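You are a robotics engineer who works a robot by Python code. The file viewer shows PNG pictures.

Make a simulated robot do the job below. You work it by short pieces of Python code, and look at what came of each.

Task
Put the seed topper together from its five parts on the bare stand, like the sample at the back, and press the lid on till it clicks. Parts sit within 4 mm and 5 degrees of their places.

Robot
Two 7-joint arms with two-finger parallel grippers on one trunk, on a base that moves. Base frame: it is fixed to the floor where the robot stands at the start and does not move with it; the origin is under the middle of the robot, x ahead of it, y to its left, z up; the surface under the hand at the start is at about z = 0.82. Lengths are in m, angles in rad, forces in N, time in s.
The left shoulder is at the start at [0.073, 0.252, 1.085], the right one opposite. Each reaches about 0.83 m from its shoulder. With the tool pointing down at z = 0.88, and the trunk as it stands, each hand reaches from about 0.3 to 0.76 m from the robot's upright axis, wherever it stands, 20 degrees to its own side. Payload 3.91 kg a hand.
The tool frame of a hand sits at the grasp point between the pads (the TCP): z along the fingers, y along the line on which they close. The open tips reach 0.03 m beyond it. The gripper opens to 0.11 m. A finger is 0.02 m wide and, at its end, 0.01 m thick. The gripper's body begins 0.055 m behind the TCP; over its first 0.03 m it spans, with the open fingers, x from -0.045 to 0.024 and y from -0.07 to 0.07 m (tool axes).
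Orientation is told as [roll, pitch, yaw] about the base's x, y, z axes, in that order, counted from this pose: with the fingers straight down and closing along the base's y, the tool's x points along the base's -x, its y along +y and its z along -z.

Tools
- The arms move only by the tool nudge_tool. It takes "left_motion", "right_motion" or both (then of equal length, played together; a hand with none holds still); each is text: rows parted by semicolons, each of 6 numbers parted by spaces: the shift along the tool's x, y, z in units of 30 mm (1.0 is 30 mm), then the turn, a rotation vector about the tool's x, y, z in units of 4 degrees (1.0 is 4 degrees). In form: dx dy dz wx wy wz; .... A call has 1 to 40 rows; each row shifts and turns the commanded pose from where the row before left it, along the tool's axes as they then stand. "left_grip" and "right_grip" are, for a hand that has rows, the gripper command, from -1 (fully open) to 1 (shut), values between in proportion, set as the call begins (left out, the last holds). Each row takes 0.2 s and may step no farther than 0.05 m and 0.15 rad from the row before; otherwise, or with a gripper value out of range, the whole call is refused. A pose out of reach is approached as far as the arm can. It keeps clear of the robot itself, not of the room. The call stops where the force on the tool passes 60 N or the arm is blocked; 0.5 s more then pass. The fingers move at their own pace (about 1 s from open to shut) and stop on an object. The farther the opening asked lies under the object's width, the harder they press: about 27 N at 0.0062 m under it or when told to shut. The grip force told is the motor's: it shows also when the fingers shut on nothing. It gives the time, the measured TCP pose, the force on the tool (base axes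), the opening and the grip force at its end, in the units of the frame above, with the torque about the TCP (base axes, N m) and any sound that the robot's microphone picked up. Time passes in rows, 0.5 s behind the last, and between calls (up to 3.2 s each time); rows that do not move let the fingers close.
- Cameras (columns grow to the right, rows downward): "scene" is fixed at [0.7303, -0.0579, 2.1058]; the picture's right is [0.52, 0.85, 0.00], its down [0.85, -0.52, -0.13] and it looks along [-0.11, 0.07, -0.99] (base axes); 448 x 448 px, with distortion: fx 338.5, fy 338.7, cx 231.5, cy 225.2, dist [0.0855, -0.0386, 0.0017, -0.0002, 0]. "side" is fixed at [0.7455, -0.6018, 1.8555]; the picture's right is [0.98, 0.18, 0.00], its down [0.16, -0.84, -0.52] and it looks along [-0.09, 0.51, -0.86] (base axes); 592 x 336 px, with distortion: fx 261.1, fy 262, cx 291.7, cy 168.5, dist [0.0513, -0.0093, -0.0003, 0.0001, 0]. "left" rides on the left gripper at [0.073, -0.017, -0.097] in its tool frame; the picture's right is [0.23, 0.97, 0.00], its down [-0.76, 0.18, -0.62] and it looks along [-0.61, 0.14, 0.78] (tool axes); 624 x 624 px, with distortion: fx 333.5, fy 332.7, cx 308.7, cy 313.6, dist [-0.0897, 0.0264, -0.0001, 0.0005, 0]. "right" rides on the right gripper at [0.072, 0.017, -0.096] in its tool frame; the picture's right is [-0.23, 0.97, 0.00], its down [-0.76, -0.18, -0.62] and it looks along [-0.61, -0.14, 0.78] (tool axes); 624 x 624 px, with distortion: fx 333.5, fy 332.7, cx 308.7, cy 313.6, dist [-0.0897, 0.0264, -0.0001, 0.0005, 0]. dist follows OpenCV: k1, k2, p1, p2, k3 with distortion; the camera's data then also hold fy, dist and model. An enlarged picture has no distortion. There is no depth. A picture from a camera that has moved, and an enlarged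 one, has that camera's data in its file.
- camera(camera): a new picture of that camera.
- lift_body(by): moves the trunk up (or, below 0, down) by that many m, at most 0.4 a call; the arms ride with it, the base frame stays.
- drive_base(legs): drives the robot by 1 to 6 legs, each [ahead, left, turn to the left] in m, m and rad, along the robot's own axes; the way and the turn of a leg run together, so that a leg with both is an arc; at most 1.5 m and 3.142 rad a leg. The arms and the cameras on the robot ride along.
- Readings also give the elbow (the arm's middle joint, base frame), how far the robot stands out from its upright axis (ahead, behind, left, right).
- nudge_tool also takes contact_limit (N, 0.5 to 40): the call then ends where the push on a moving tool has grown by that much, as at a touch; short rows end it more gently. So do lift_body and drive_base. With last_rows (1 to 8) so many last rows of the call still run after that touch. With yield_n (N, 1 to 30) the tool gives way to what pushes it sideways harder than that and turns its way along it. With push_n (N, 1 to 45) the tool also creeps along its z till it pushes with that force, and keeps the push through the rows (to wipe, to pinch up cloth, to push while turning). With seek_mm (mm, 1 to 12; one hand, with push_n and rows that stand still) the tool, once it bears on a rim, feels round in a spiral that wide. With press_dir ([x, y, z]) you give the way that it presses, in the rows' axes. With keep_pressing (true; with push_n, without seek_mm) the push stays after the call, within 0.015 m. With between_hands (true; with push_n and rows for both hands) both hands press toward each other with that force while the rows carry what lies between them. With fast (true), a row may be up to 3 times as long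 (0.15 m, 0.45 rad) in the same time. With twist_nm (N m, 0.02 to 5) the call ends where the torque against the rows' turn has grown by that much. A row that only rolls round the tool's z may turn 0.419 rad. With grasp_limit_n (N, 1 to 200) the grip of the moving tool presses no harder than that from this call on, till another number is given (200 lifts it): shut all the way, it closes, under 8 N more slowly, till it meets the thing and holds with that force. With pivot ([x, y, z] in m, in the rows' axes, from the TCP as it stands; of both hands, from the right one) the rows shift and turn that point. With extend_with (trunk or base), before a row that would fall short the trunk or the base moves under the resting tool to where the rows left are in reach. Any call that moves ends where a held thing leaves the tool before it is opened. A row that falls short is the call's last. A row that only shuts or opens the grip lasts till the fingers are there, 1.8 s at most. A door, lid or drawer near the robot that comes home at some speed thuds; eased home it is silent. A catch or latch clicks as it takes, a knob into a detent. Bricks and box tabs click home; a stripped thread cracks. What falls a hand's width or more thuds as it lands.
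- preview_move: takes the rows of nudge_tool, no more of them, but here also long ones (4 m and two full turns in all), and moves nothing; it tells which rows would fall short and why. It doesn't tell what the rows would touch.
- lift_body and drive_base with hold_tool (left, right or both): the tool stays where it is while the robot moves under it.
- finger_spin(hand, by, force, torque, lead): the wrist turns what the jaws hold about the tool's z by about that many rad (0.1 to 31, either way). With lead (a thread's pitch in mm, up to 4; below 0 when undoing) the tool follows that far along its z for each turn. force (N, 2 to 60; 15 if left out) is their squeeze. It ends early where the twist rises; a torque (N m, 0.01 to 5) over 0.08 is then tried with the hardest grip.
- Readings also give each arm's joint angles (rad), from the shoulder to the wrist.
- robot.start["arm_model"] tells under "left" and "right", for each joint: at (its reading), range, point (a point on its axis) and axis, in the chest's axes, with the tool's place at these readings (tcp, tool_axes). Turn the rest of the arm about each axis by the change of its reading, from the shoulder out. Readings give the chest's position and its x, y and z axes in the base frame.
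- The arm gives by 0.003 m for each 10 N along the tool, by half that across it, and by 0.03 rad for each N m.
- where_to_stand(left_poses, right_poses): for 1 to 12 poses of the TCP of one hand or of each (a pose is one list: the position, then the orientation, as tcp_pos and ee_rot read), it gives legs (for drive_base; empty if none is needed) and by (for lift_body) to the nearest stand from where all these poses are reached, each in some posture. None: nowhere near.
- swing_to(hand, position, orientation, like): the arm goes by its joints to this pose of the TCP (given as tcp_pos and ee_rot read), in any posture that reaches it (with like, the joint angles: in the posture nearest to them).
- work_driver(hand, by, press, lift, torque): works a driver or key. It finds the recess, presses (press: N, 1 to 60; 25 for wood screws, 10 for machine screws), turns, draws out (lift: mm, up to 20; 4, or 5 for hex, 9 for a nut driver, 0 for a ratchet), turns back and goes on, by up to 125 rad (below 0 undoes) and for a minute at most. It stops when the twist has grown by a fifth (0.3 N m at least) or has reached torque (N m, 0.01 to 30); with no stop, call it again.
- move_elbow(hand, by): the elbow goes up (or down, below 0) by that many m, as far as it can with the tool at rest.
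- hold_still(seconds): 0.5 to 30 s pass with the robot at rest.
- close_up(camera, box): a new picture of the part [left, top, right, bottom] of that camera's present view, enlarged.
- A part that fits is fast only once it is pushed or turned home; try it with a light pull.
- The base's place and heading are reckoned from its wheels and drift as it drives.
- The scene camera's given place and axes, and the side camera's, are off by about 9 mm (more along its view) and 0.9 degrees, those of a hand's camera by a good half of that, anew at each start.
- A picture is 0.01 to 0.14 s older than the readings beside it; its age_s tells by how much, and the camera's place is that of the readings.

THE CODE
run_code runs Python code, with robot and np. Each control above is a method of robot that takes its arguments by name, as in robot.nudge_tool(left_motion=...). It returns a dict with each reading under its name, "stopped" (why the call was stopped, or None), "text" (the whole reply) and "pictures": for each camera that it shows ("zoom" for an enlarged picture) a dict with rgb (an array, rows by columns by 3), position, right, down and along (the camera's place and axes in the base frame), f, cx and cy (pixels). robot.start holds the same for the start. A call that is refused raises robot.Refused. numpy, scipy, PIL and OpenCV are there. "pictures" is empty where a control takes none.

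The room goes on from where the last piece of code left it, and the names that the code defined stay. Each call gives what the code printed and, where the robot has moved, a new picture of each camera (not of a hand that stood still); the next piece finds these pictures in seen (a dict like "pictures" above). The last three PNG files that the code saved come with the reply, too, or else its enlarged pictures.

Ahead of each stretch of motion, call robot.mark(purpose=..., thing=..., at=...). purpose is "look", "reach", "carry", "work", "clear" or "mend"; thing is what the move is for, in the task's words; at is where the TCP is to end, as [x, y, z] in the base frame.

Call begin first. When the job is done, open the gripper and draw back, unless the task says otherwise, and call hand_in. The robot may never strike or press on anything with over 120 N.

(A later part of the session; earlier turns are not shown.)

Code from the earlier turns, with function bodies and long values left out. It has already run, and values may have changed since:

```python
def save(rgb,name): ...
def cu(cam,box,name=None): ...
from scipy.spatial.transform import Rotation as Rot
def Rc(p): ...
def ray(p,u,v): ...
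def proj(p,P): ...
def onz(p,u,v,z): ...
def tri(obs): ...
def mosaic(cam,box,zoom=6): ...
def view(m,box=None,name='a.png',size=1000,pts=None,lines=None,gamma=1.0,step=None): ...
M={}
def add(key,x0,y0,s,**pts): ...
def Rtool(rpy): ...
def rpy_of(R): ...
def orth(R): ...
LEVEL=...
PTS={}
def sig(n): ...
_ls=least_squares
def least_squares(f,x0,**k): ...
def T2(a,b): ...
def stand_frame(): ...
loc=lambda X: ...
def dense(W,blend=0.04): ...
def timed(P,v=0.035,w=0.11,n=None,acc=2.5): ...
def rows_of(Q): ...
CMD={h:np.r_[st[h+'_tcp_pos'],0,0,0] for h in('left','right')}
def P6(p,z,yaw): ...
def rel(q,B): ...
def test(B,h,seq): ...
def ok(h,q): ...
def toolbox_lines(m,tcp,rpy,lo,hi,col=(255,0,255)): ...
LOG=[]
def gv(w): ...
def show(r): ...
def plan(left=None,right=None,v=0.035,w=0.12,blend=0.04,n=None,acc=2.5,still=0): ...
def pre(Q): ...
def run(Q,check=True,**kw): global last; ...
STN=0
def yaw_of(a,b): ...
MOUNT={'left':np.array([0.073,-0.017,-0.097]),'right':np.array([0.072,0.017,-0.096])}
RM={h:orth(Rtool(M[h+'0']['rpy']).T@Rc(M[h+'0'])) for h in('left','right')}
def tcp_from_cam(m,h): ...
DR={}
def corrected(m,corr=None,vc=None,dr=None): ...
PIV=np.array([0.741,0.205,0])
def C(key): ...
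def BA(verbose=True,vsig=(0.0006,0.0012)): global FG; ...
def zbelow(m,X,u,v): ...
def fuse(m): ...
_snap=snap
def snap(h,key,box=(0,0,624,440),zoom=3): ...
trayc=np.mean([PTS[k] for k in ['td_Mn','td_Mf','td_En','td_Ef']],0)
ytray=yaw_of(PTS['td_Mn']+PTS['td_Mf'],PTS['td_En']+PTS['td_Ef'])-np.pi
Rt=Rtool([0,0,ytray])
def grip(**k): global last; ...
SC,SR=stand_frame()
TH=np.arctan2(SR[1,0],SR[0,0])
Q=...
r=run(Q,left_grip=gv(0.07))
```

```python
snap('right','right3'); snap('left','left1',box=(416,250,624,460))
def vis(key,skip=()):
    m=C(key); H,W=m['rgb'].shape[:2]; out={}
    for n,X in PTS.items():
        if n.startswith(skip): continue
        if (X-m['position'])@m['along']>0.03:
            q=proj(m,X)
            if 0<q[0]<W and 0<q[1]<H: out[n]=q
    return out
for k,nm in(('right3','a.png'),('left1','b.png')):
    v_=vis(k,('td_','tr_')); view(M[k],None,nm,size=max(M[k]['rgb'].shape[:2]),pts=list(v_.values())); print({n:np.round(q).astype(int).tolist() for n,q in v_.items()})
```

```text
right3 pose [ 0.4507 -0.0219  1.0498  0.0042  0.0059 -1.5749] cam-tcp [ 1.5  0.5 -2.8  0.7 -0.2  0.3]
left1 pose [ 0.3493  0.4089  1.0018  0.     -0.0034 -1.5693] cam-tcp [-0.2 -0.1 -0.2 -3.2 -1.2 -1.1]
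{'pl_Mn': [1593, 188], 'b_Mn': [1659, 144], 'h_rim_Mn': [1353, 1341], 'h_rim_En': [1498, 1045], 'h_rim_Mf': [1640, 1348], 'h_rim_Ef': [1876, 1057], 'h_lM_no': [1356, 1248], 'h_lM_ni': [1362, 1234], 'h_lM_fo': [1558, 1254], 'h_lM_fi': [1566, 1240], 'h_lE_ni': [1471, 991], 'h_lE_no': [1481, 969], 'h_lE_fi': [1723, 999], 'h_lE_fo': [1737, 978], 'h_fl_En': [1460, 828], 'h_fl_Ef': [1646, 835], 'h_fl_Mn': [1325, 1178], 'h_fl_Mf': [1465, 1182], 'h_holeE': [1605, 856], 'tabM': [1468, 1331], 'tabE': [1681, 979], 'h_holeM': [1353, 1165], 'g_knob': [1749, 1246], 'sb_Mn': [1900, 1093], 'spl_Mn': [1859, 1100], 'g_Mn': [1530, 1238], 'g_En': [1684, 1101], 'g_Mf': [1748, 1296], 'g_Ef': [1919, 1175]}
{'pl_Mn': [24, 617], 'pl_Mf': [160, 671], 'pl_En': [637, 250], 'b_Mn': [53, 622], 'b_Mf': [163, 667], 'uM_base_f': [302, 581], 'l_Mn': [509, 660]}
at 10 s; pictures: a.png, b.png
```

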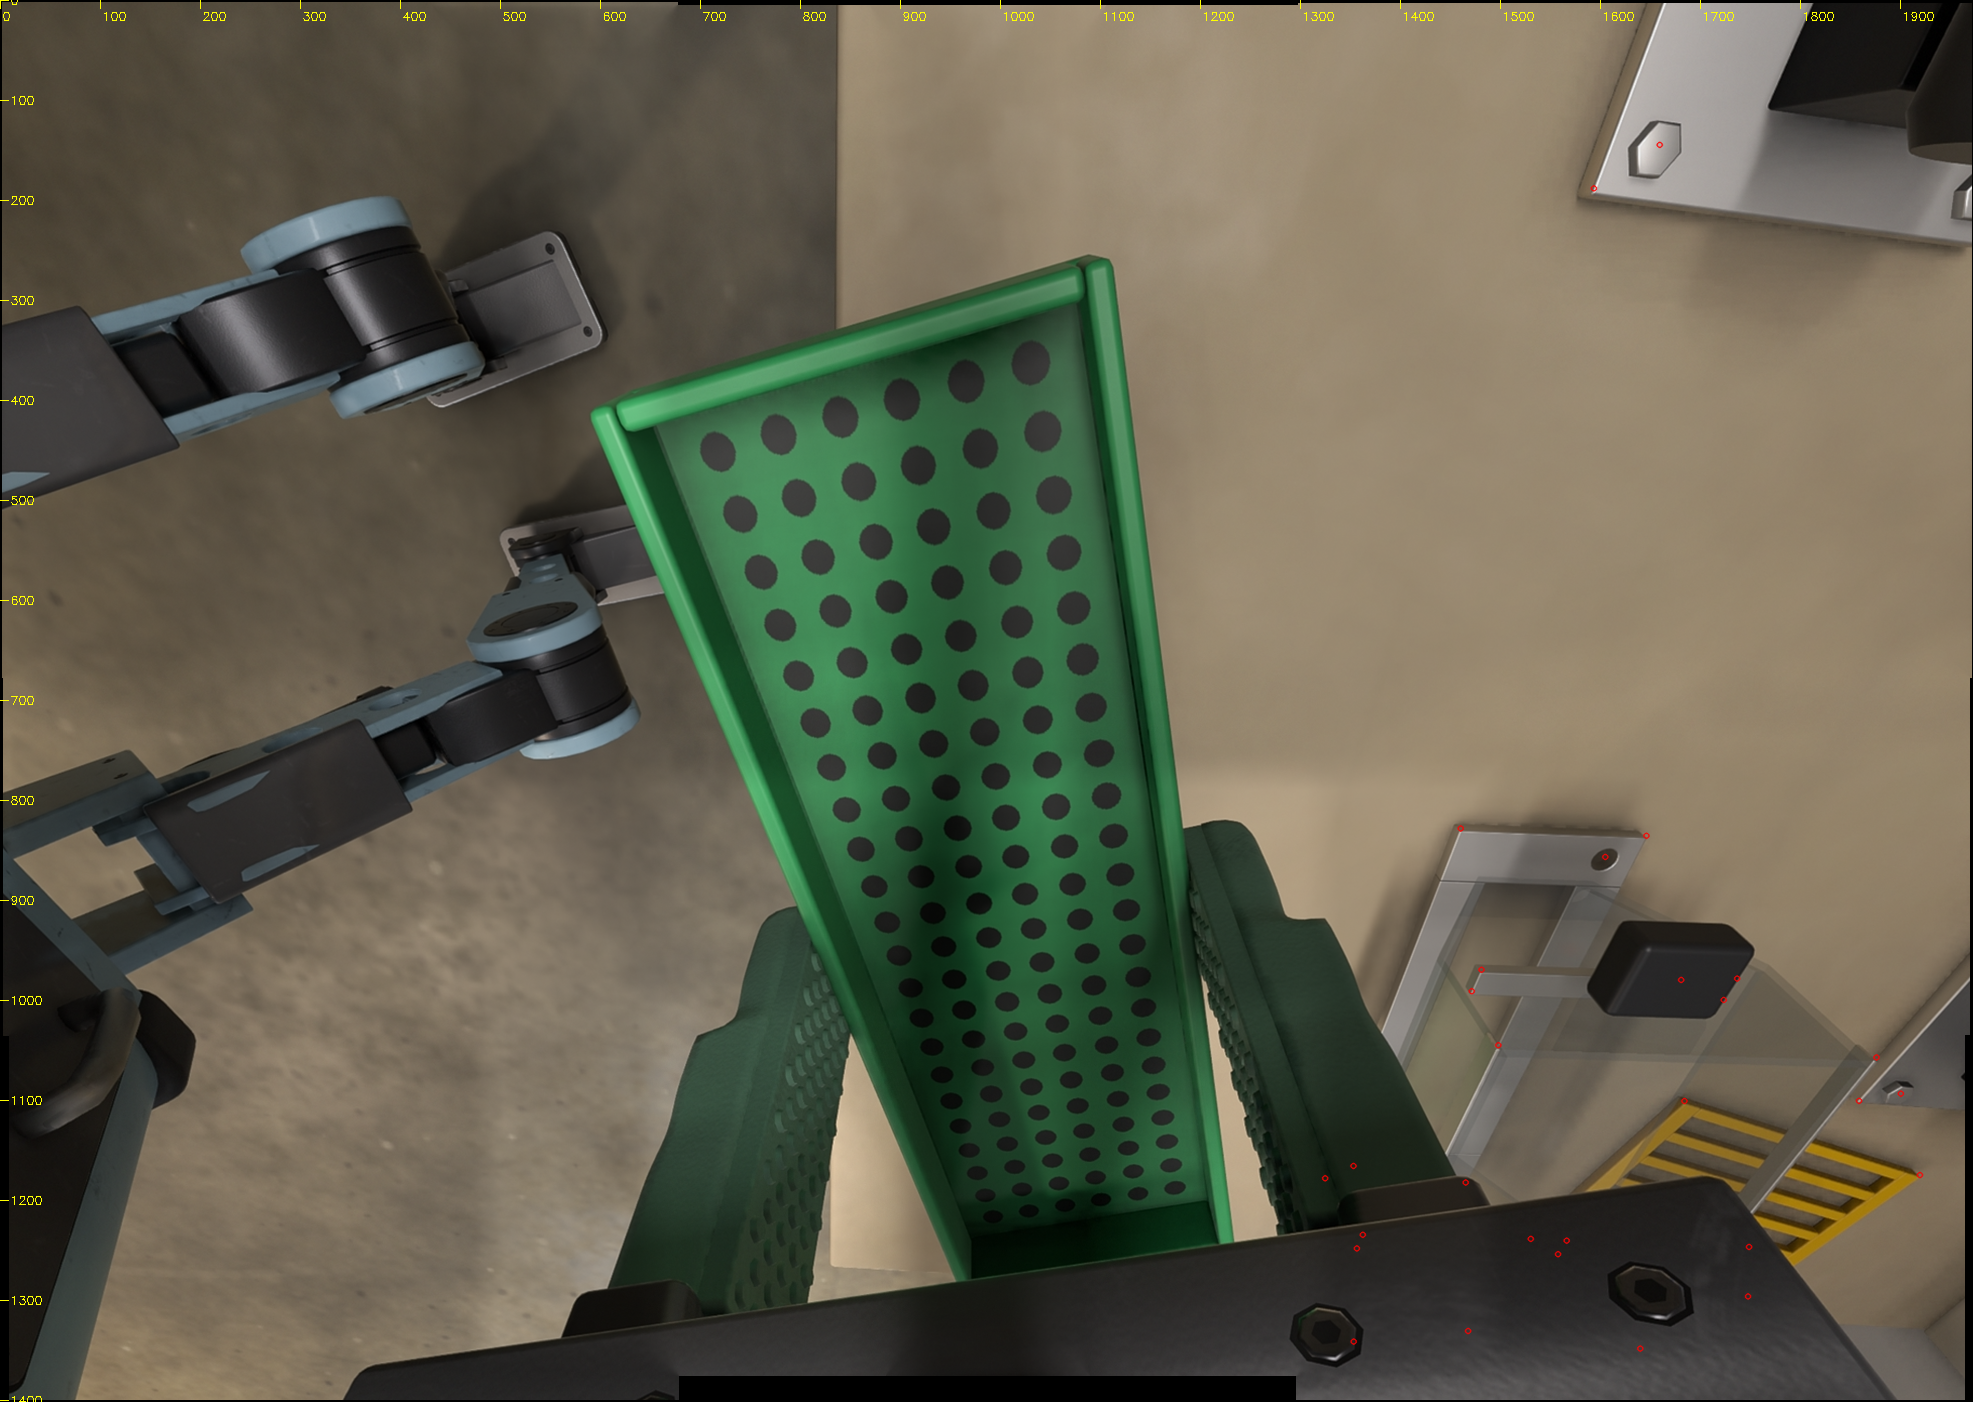

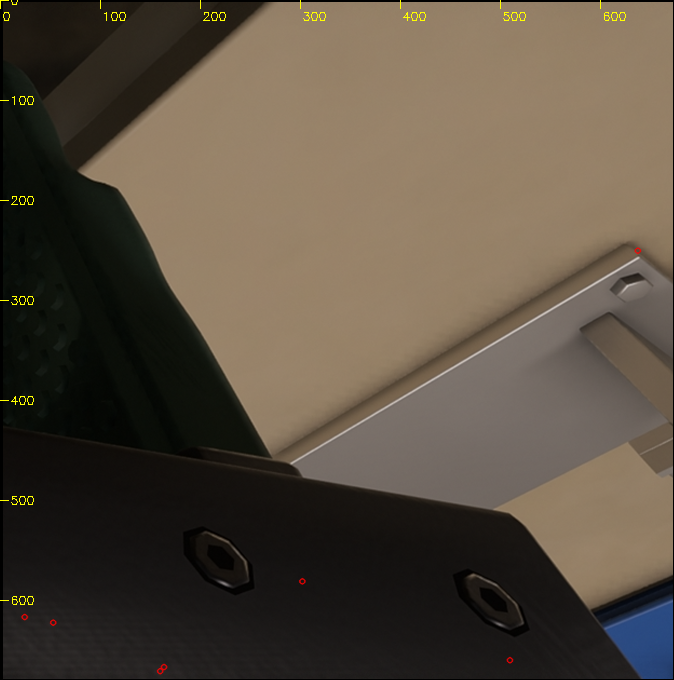

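```python
add('right3',0,0,1,pl_Mn=(1595,190),b_Mn=(1659.5,147.5),h_fl_En=(1459,829),h_fl_Ef=(1645,837),h_holeE=(1604.5,859),h_lE_no=(1481,970),h_lE_ni=(1470,992),sb_Mn=(1900.5,1095),spl_Mn=(1859,1101),g_Ef=(1919,1176))
add('left1',0,0,1,pl_En=(640,257.5),b_En=(635,290.5))
add('scene0',800,440,2.5,b_En=(1237,108))
LEVEL[1].append('b_En')
BA()
SC,SR=stand_frame(); TH=np.arctan2(SR[1,0],SR[0,0]); nn,uu=SR[:,0],SR[:,1]; print(SC,TH,PTS['pinM'],PTS['uM_n_in'])
def toolcam(key):
    m=dict(M[key]); h=m['cam']; m.update(position=MOUNT[h],right=RM[h][:,0],down=RM[h][:,1],along=RM[h][:,2]); return corrected(m)
def pnp(obs,x0):
    # obs: list of (camera, model point, uv); returns position, rotation vector
    def res(x):
        R=Rot.from_rotvec(x[3:]).as_matrix(); return np.concatenate([proj(m,x[:3]+R@np.array(X))-uv for m,X,uv in obs])
    s=_ls(res,x0,x_scale=0.001); return s.x,np.round(s.fun,1)
m=toolcam('right3'); a,b=0.07311,0.01908
print(pnp([(m,(a,-b,0),(717.5,451.5)),(m,(a,b,0),(1030.5,362.5)),(m,(-a,-b,0),(993,1217)),(m,(-a,b,0),(1175,1187.5))],[0,0,0.03,0,0,0]))
Dd=(SC-0.45*nn-0.08*uu)[:2]; th=TH
c,s=np.cos(-th/2),np.sin(-th/2); vv=(th/2)/np.sin(th/2)*np.array([c*Dd[0]-s*Dd[1],s*Dd[0]+c*Dd[1]]); print(Dd,vv)
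def drive(legs,**kw):
    global last,STN
    b0=np.array(last['robot x, y, heading'])
    r=robot.drive_base(legs=[[float(x) for x in l] for l in legs],**kw); b1=np.array(r['robot x, y, heading'])
    for h in CMD:
        q=rel(CMD[h],b0); c,s=np.cos(b1[2]),np.sin(b1[2]); CMD[h]=np.array([b1[0]+c*q[0]-s*q[1],b1[1]+s*q[0]+c*q[1],q[2],q[3],q[4],q[5]+b1[2]])
    STN+=1; DR[STN]=DR.get(STN-1,np.zeros(3)).copy(); last=r; LOG.append({k:v for k,v in r.items() if k!='pictures'}); show(r); return r
robot.mark(purpose='carry',thing='green sieve tray',at=[float(SC[0]),float(SC[1]),0.914])
r=drive([[vv[0],vv[1],th]])
```

```text
scene [ -0.4  -3.1  -6.6 -12.2  -0.1  -4.7] sd [2.6 2.  2.6 1.4 1.9 2.3]
side [-3.4 -0.8 -6.  -1.3 10.2 -1.4] sd [2.  1.8 2.4 1.3 1.7 2.2]
left [ -5.3   2.5  -0.2   2.   -0.9 -11.5] sd [0.4 0.8 1.3 2.7 2.  1.9]
right [ -4.3  -7.4 -12.5   6.   -3.1   1.9] sd [0.4 0.7 1.2 1.2 1.8 1.9]
left0 [ 0.04  0.06 -0.06  0.22 -0.07  0.02]
left1 [-0.09  0.09 -0.18  0.2   0.39  0.09]
right0 [-0.13 -0.02 -0.47  0.34  0.44 -0.11]
right1 [ 0.13 -0.16  0.77 -0.49  0.08 -0.23]
right3 [0.09 0.03 0.01 0.11 0.21 0.27]
drift {} finger [0.0096 0.0553 0.0301] sd pinM [0.9565 0.8638 1.5444]
left0 rms 1.34 []
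left1 rms 0.53 []
right0 rms 0.68 []
right1 rms 0.37 []
right3 rms 0.74 []
scene0 rms 0.40 []
side0 rms 0.47 []
[0.7406 0.2055 0.    ] -0.3353045121838347 [0.6889 0.1305 0.9687] [0.6792 0.1387 0.9528]
(array([-0.0002, -0.0002,  0.0306,  0.0102,  0.0013, -0.0029]), array([ 0. ,  0.1, -0. , -0.1,  0. , -0. , -0.1,  0. ]))
[0.2893 0.278 ] [0.24   0.3239]
stopped: None t 13.6
left [0.7583, 0.5394, 1.0011] [0.0, -0.002, -1.906] err [-0.6  1.2  1.1] F [-0.2, -0.1, -0.2] M [0.0, 0.01, 0.03] w 0.0701 g 0.1 q [2.161, 1.536, -1.251, 2.234, 1.81, -1.857, -0.834] el [0.5916, 0.7841, 1.0966]
right [0.7108, 0.1014, 1.0493] [-0.002, -0.001, -1.915] err [ 1.9  1.8 -0.7] F [1.2, 0.2, -0.5] M [0.03, 0.03, 0.0] w 0.0559 g 27.1 q [2.524, 0.291, -1.604, 1.696, -1.166, 1.607, -0.161] el [0.5383, -0.1548, 1.2161]
{'trunk travel left (down, up)': [-0.349, 0.165], 'robot x, y, heading': [0.291, 0.2686, -0.344], 'chest position': [0.3457, 0.2516, 1.0958]}
at 14 s; pictures: scene, right, left, side
```

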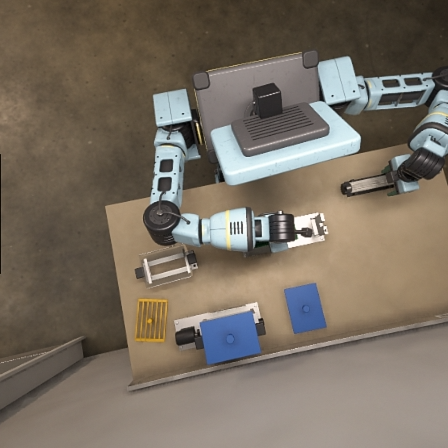

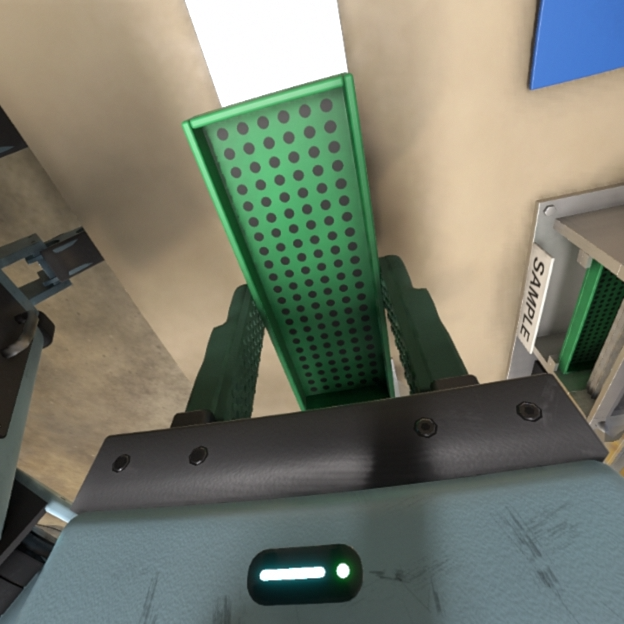

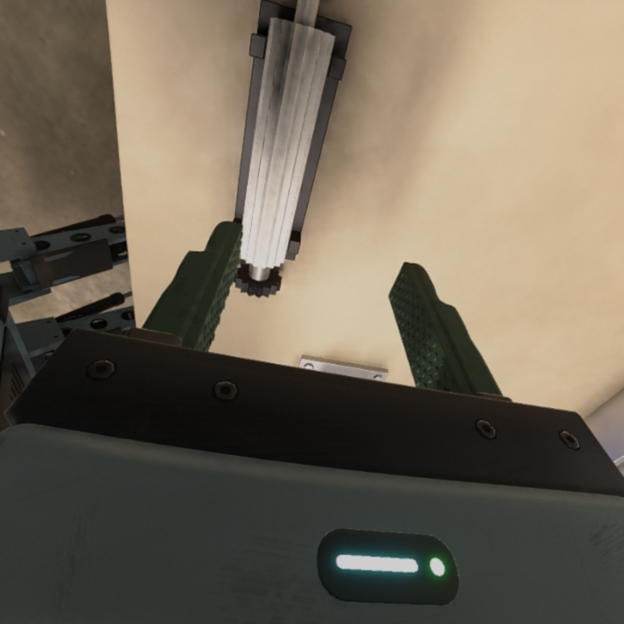

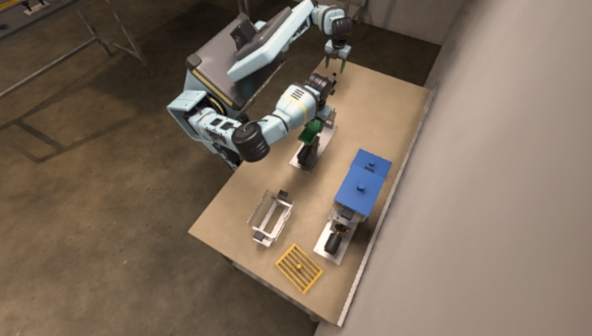

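```python
snap('right','right4'); snap('left','left2',box=(208,0,416,400))
for k,nm in(('right4','a.png'),('left2','b.png')):
    v_=vis(k,('td_','tr_')); view(M[k],None,nm,size=max(M[k]['rgb'].shape[:2]),pts=list(v_.values()),gamma=0.8); print({n:np.round(q).astype(int).tolist() for n,q in v_.items()})
cu('right',[480,190,624,470],'c.png');
```

```text
right4 pose [ 0.7111  0.1014  1.049  -0.0015 -0.0013 -1.9146] cam-tcp [ 0.9  0.1 -1.   1.7 -0.9  1.3]
left2 pose [ 0.758   0.5395  1.0009 -0.0007 -0.0027 -1.9067] cam-tcp [-1.   0.4 -0.5 -2.3 -2.5 -2.2]
{'pl_Mn': [895, 859], 'pl_Mf': [1179, 798], 'b_Mn': [913, 839], 'b_Mf': [1149, 787], 'pinM': [826, 719], 'uM_n_out': [790, 729], 'uM_f_out': [1129, 648], 'uM_f_in': [1121, 595], 'sM_n_out': [898, 703], 'sM_f_out': [1013, 676], 'uM_base_f': [1079, 505], 'h_rim_En': [1060, 1379], 'h_rim_Ef': [1346, 1334], 'h_lE_ni': [1090, 1301], 'h_lE_no': [1085, 1289], 'h_lE_fi': [1286, 1267], 'h_lE_fo': [1283, 1254], 'h_fl_En': [1083, 1155], 'h_fl_Ef': [1229, 1126], 'h_fl_Mn': [1156, 1365], 'h_fl_Mf': [1274, 1346], 'h_holeE': [1207, 1144], 'tabE': [1185, 1302], 'h_holeM': [1172, 1353], 'g_knob': [1537, 1359], 'sb_Mn': [1600, 1225], 'spl_Mn': [1573, 1233], 'g_Mn': [1366, 1369], 'g_En': [1416, 1262], 'g_Mf': [1608, 1371], 'g_Ef': [1690, 1264], 'spl_Mf': [1800, 1200], 'spl_En': [1693, 649], 'sb_Mf': [1789, 1198], 's_pinM': [1914, 1361], 'l_Mn': [1680, 287], 'uM_n_in': [773, 681]}
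{'pl_Ef': [569, 1160], 'pl_En': [317, 1116], 'b_Ef': [540, 1178], 'cr_Mf': [296, 831], 'cr_Ef': [482, 89], 'cp_Mf': [308, 808], 'cp_Ef': [447, 265], 'cp_En': [174, 108], 'cp_Mn': [107, 726], 'b_En': [335, 1143]}
at 14 s; pictures: a.png, b.png, c.png
```

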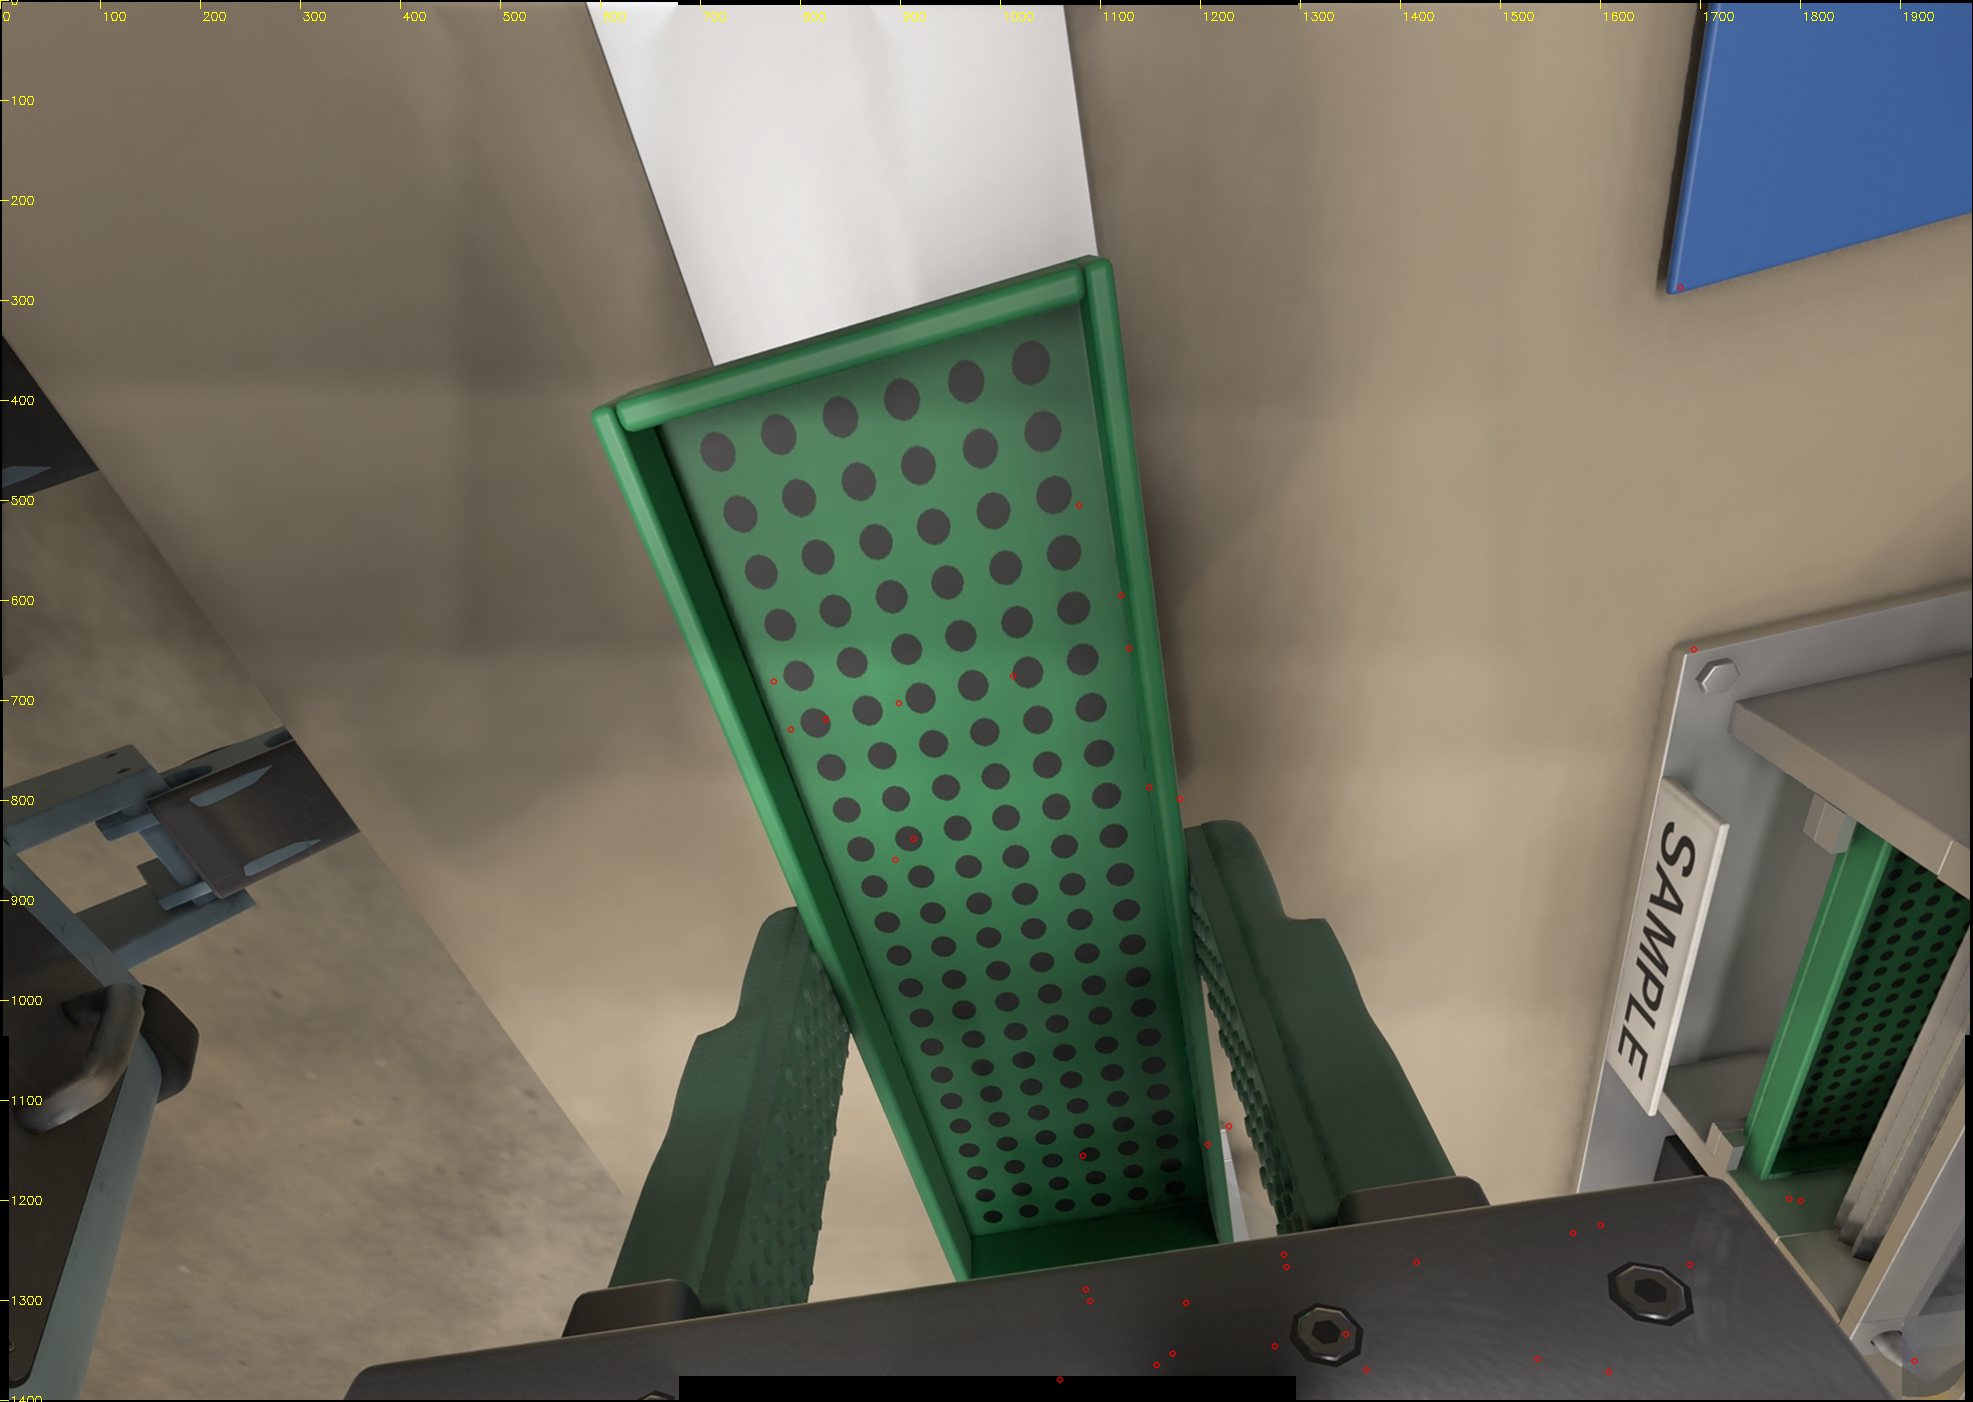

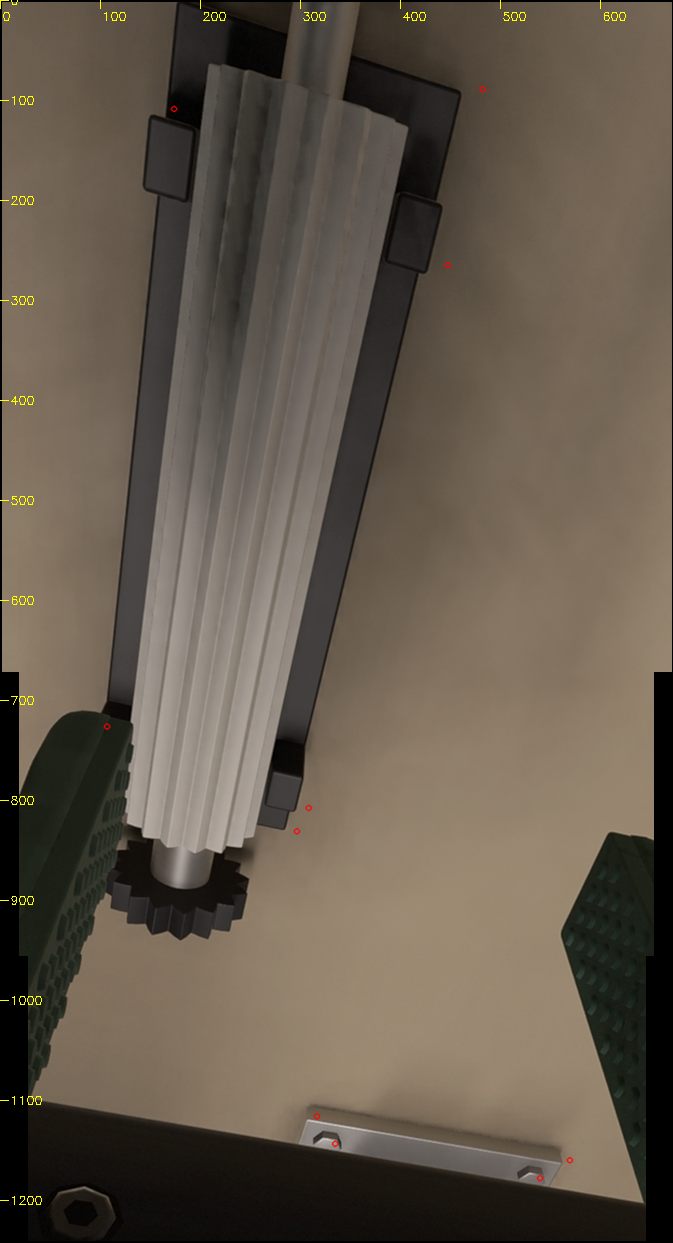

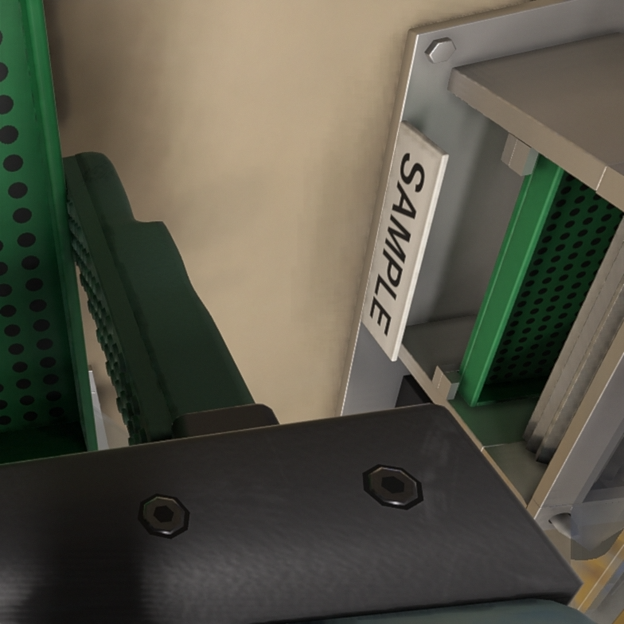

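```python
add('right4',0,0,1,spl_En=(1685,654),sb_En=(1720.5,679),l_Mn=(1671,294),h_fl_Ef=(1225,1130))
add('scene0',190,940,2,sb_En=(1479.5,165)); LEVEL[1].append('sb_En')
add('left2',0,0,1,pl_En=(307,1120),pl_Ef=(562,1162),cr_Ef=(461,91),cr_Mf=(286,829),cp_Mf=(296,811),cp_Ef=(427,274),cp_En=(150,113))
BA()
SC,SR=stand_frame(); TH=np.arctan2(SR[1,0],SR[0,0]); nn,uu=SR[:,0],SR[:,1]; print(SC,TH,PTS['pinM'],PTS['uM_n_in'])
def W2O(q):
    # true (camera-fit) frame -> the robot's reckoned frame
    d=DR.get(STN,np.zeros(3)); q=np.array(q,float); R=Rot.from_rotvec([0,0,-d[2]]).as_matrix()
    q[:3]=PIV+R@(q[:3]-PIV-[d[0],d[1],0]); 
    if len(q)>3: q[5]-=d[2]
    return q
def O2W(q):
    d=DR.get(STN,np.zeros(3)); q=np.array(q,float); R=Rot.from_rotvec([0,0,d[2]]).as_matrix()
    q[:3]=PIV+R@(q[:3]-PIV)+[d[0],d[1],0]
    if len(q)>3: q[5]+=d[2]
    return q
rollc=np.mean([PTS[k] for k in ['cp_Mf','cp_Ef','cp_En','cp_Mn']],0); yroll=yaw_of(PTS['cp_Mf']+PTS['cr_Mf']+PTS['cp_Mn'],PTS['cp_Ef']+PTS['cr_Ef']+PTS['cp_En'])-np.pi
print(rollc,yroll,TH-np.pi/2,PTS['cr_Mf'])
def circ(m,c,ax,r,col=(255,0,255),n=36):
    e1=np.cross(ax,[0,0,1.]) if abs(ax[2])<0.9 else np.cross(ax,[1.,0,0]); e1/=np.linalg.norm(e1); e2=np.cross(ax,e1)
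    q=[proj(m,c+r*(np.cos(t)*e1+np.sin(t)*e2)) for t in np.linspace(0,2*np.pi,n+1)]; return [(q[i],q[i+1],col) for i in range(n)]
ROLL=[(-0.108,0.022),(-0.098,0.022),(-0.098,0.0085),(-0.078,0.0085),(-0.078,0.02),(0.078,0.02),(0.078,0.006),(0.098,0.006),(0.098,0.0115),(0.113,0.0115)]
def roll_lines(m,c,ax): return sum([circ(m,c+ax*a,ax,r) for a,r in ROLL],[])
rc=np.r_[rollc[:2],0.844]; ax=-np.array([np.cos(yroll),np.sin(yroll),0])
view(M['scene0'],[1410,190,1830,400],'a.png',size=1470,lines=roll_lines(C('scene0'),rc,ax),gamma=0.7)
view(M['side0'],[770,110,970,330],'b.png',size=1100,gamma=0.7,lines=roll_lines(C('side0'),rc,ax))
view(M['left2'],[0,0,600,1000],'c.png',size=1500,gamma=0.7,lines=roll_lines(C('left2'),rc,ax))
```

```text
scene [ -1.   -3.4  -6.3 -12.3   0.3  -5.3] sd [2.3 1.9 2.4 1.4 1.7 2.1]
side [-3.7 -1.2 -5.7 -1.5 10.3 -2.1] sd [2.  1.7 2.2 1.2 1.7 1.9]
left [ -5.3   2.5  -0.    2.4  -0.9 -11.5] sd [0.4 0.7 1.2 2.5 1.8 1.8]
right [ -4.4  -7.4 -12.4   6.1  -2.6   1.6] sd [0.3 0.7 1.2 1.2 1.7 1.7]
left0 [ 0.08  0.07  0.02  0.16 -0.23  0.1 ]
left1 [-0.08  0.04 -0.13  0.12  0.3   0.03]
left2 [ 0.02  0.06 -0.16  0.25 -0.06 -0.03]
right0 [-0.16 -0.02 -0.4   0.27  0.32 -0.1 ]
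right1 [ 0.15 -0.1   0.93 -0.44  0.04 -0.24]
right3 [0.05 0.01 0.06 0.05 0.23 0.25]
right4 [-0.02 -0.06 -0.18  0.11 -0.07  0.06]
drift {1: array([ 2.8,  0.7, -2.2])} finger [0.0096 0.0553 0.0301] sd pinM [0.8358 0.8352 1.5075]
left0 rms 1.37 []
left1 rms 0.53 []
left2 rms 0.82 []
right0 rms 0.68 []
right1 rms 0.37 []
right3 rms 0.75 []
right4 rms 0.60 []
scene0 rms 0.43 []
side0 rms 0.48 []
[0.7402 0.2055 0.    ] -0.33467559879878506 [0.6886 0.1305 0.9689] [0.6789 0.1387 0.953 ]
[0.7351 0.5554 0.8465] -1.9042418710303228 -1.9054719255936816 [0.7337 0.4607 0.8235]
at 14 s; pictures: a.png, b.png, c.png
```

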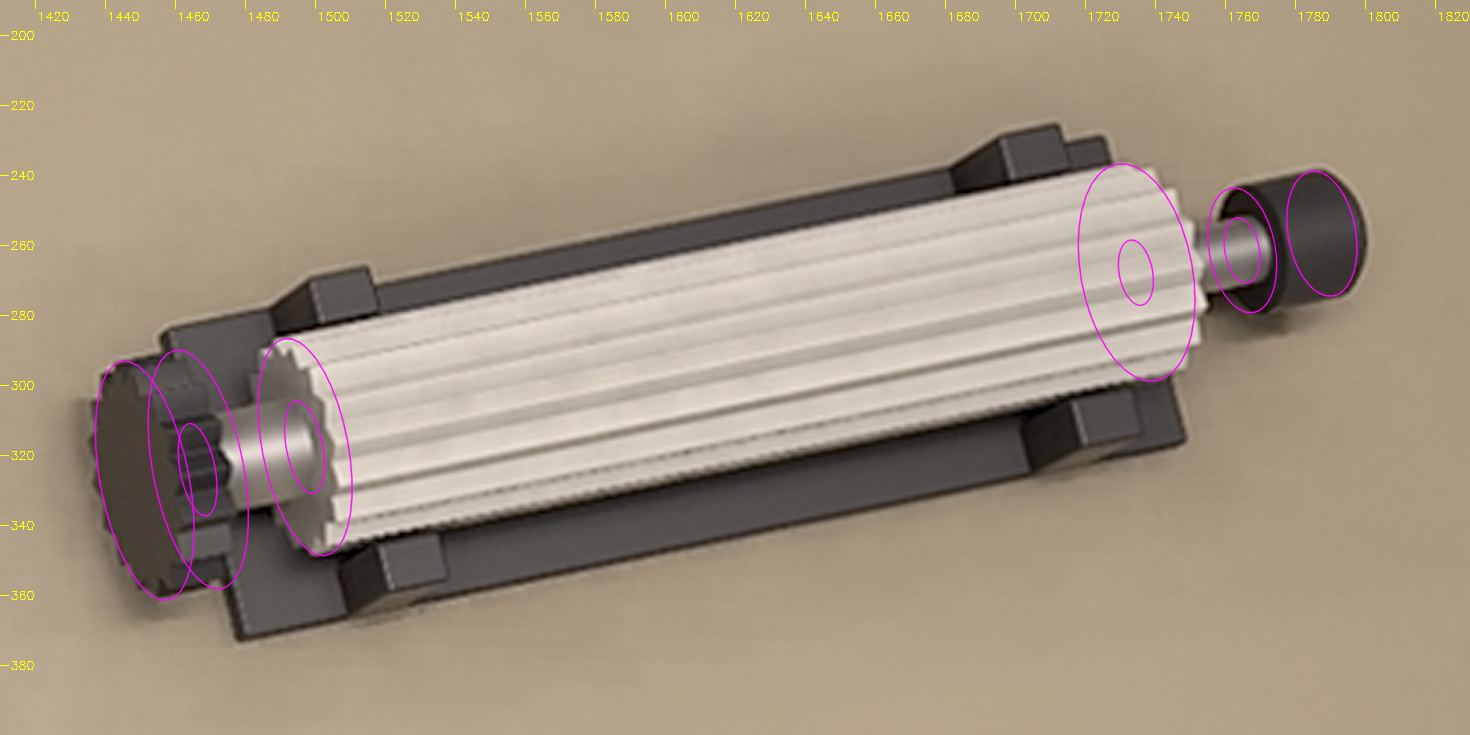

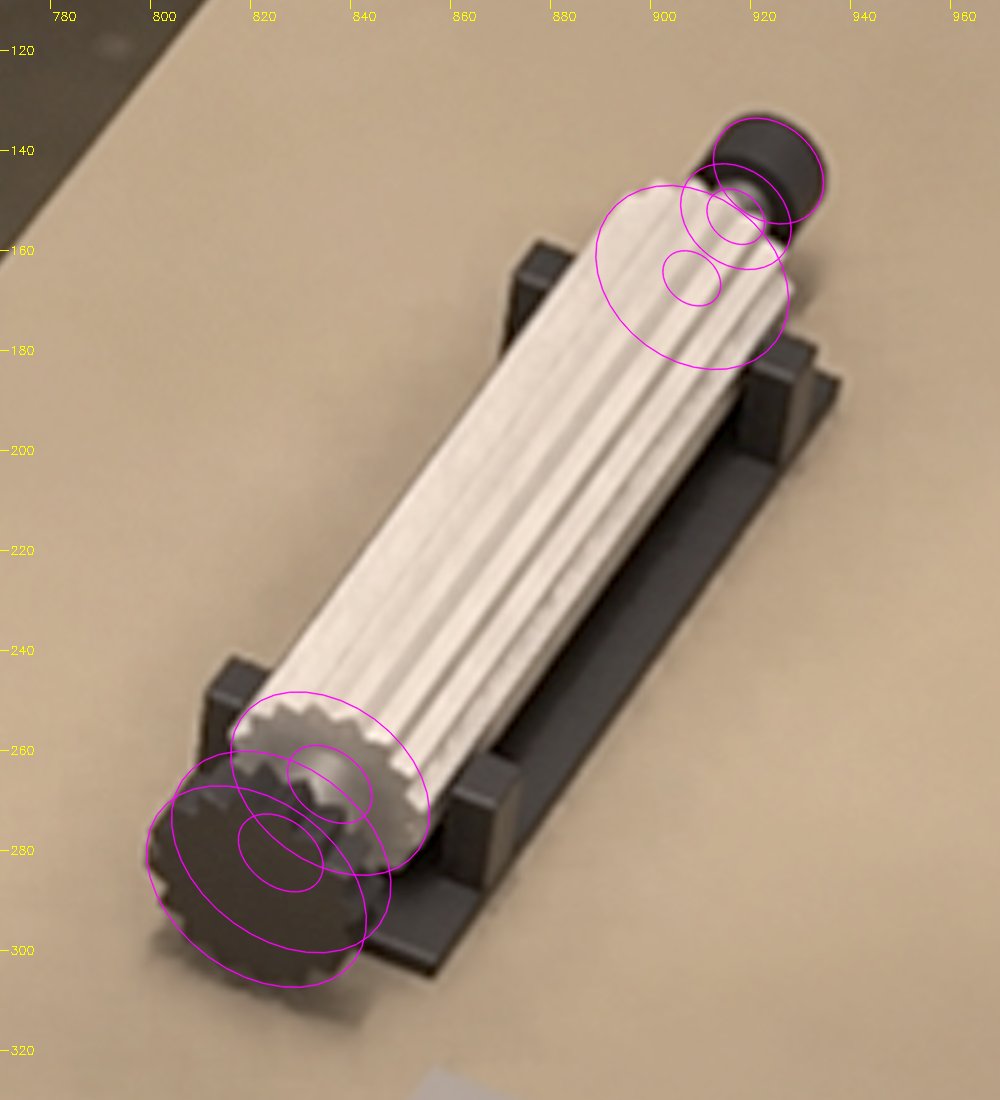

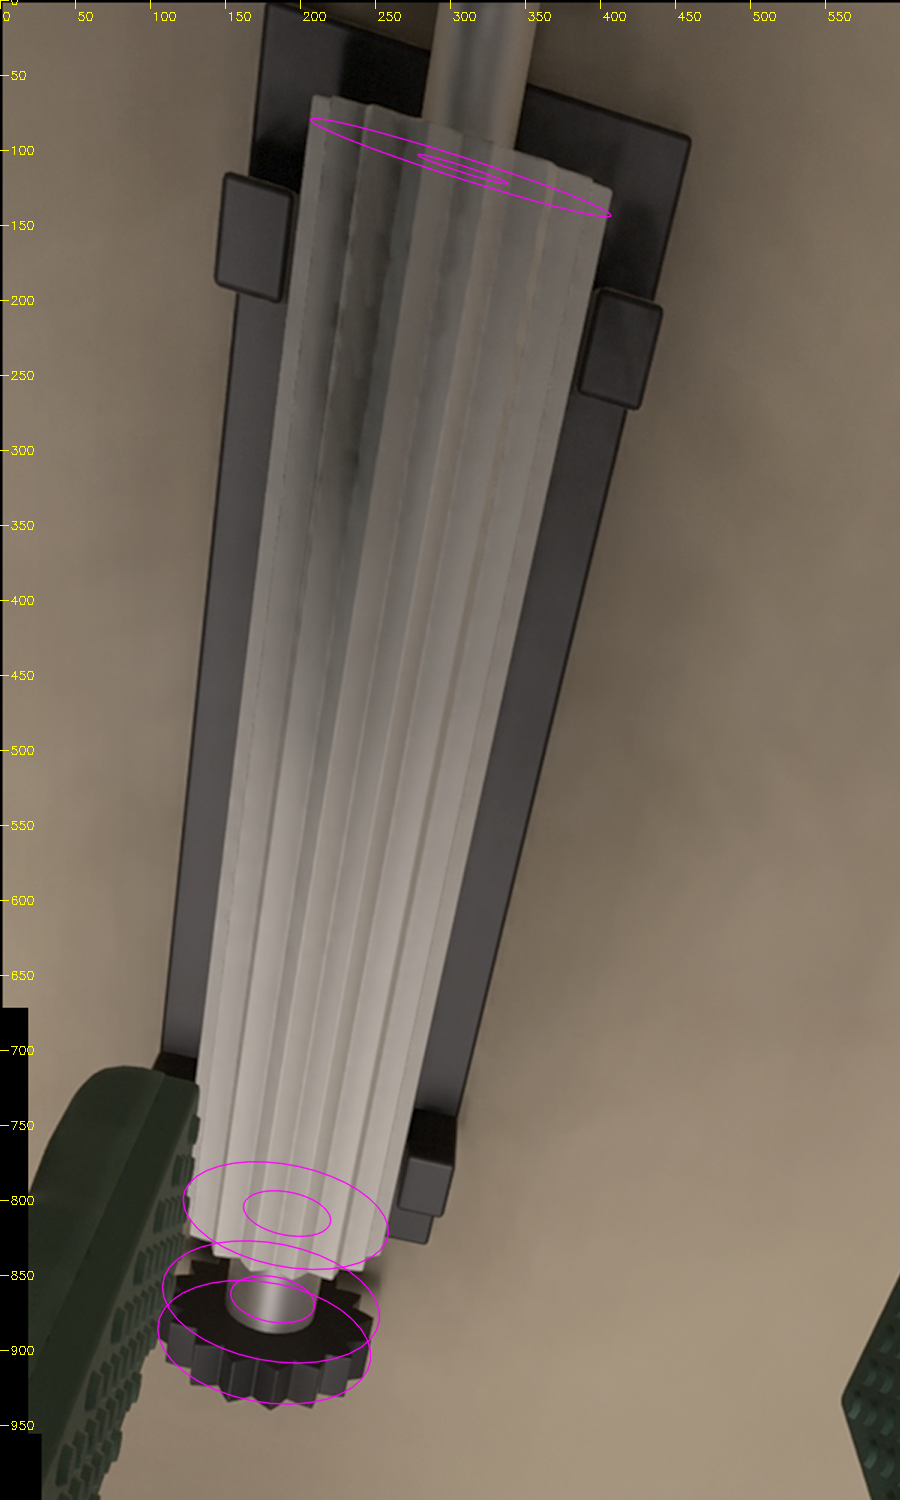

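```python
def sync(h,q=None,k=0.6):
    q=np.r_[last[h+'_tcp_pos'],last[h+'_ee_rot']] if q is None else np.array(q)
    d=q-CMD[h]; d[5]=(d[5]+np.pi)%(2*np.pi)-np.pi; CMD[h]=CMD[h]+k*d
sync('right',M['right4']['q'],0.8); sync('left',M['left2']['q'],0.8)
Y=TH-np.pi/2
Q=plan(right=[W2O(P6(SC,1.04,Y)),W2O(P6(SC,1.008,Y))],v=0.025,blend=0.025)
r=run(Q)
snap('right','right5')
def stand_lines(m,col=(255,0,255)):
    out=[]; zt=PTS['uM_n_in'][2]
    for s,hw in((-1,0.0122),(1,0.0092)):
        for t in(-1,1):
            q=[proj(m,SC+SR@np.array([t*a,s*b,zt])) for a,b in((hw,0.0833),(0.036,0.0833),(0.036,0.0938),(hw,0.0938))]
            out+=[(q[i],q[(i+1)%4],col) for i in range(4)]
        out+=circ(m,SC+SR@np.array([s*0.0241,s*0.0885,zt]),np.array([0,0,1.]),0.004,col,16)+circ(m,SC+SR@np.array([s*0.0241,s*0.0885,zt+0.0158]),np.array([0,0,1.]),0.002,col,16)
    return out
view(M['right5'],None,'a.png',size=max(M['right5']['rgb'].shape[:2]),pts=list(vis('right5',('td_','tr_','h_','g_')).values()),lines=stand_lines(C('right5')))
cu('side',[275,95,355,165],'b.png');
```

```text
preview {'right': 8} every row is in reach
stopped: None t 15.7
left [0.7568, 0.5392, 1.0006] [0.001, -0.002, -1.905] err [-1.4 -0.  -0.2] F [0.9, -0.1, 0.5] M [-0.03, 0.0, 0.0] w 0.0701 g 0.1 q [2.161, 1.536, -1.251, 2.234, 1.81, -1.857, -0.834] el [0.5916, 0.7841, 1.0966]
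right [0.7363, 0.2058, 1.0094] [-0.003, -0.003, -1.907] err [-1.1  1.   1.4] F [0.2, -0.1, -0.2] M [0.0, 0.02, 0.03] w 0.0559 g 27.2 q [2.456, -0.017, -1.625, 1.48, -1.218, 1.548, -0.091] el [0.5858, -0.0614, 1.1977]
{"right joints allow a turn about the tool's z of": [3.316, -2.967], 'trunk travel left (down, up)': [-0.349, 0.165], 'robot x, y, heading': [0.2906, 0.2684, -0.344], 'chest position': [0.344, 0.25, 1.0968]}
right5 pose [ 0.7363  0.2059  1.0095 -0.0021 -0.0031 -1.9065] cam-tcp [-0.1  0.5  0.2  3.  -0.5  1.8]
at 16 s; pictures: scene, right, side, a.png, b.png
```

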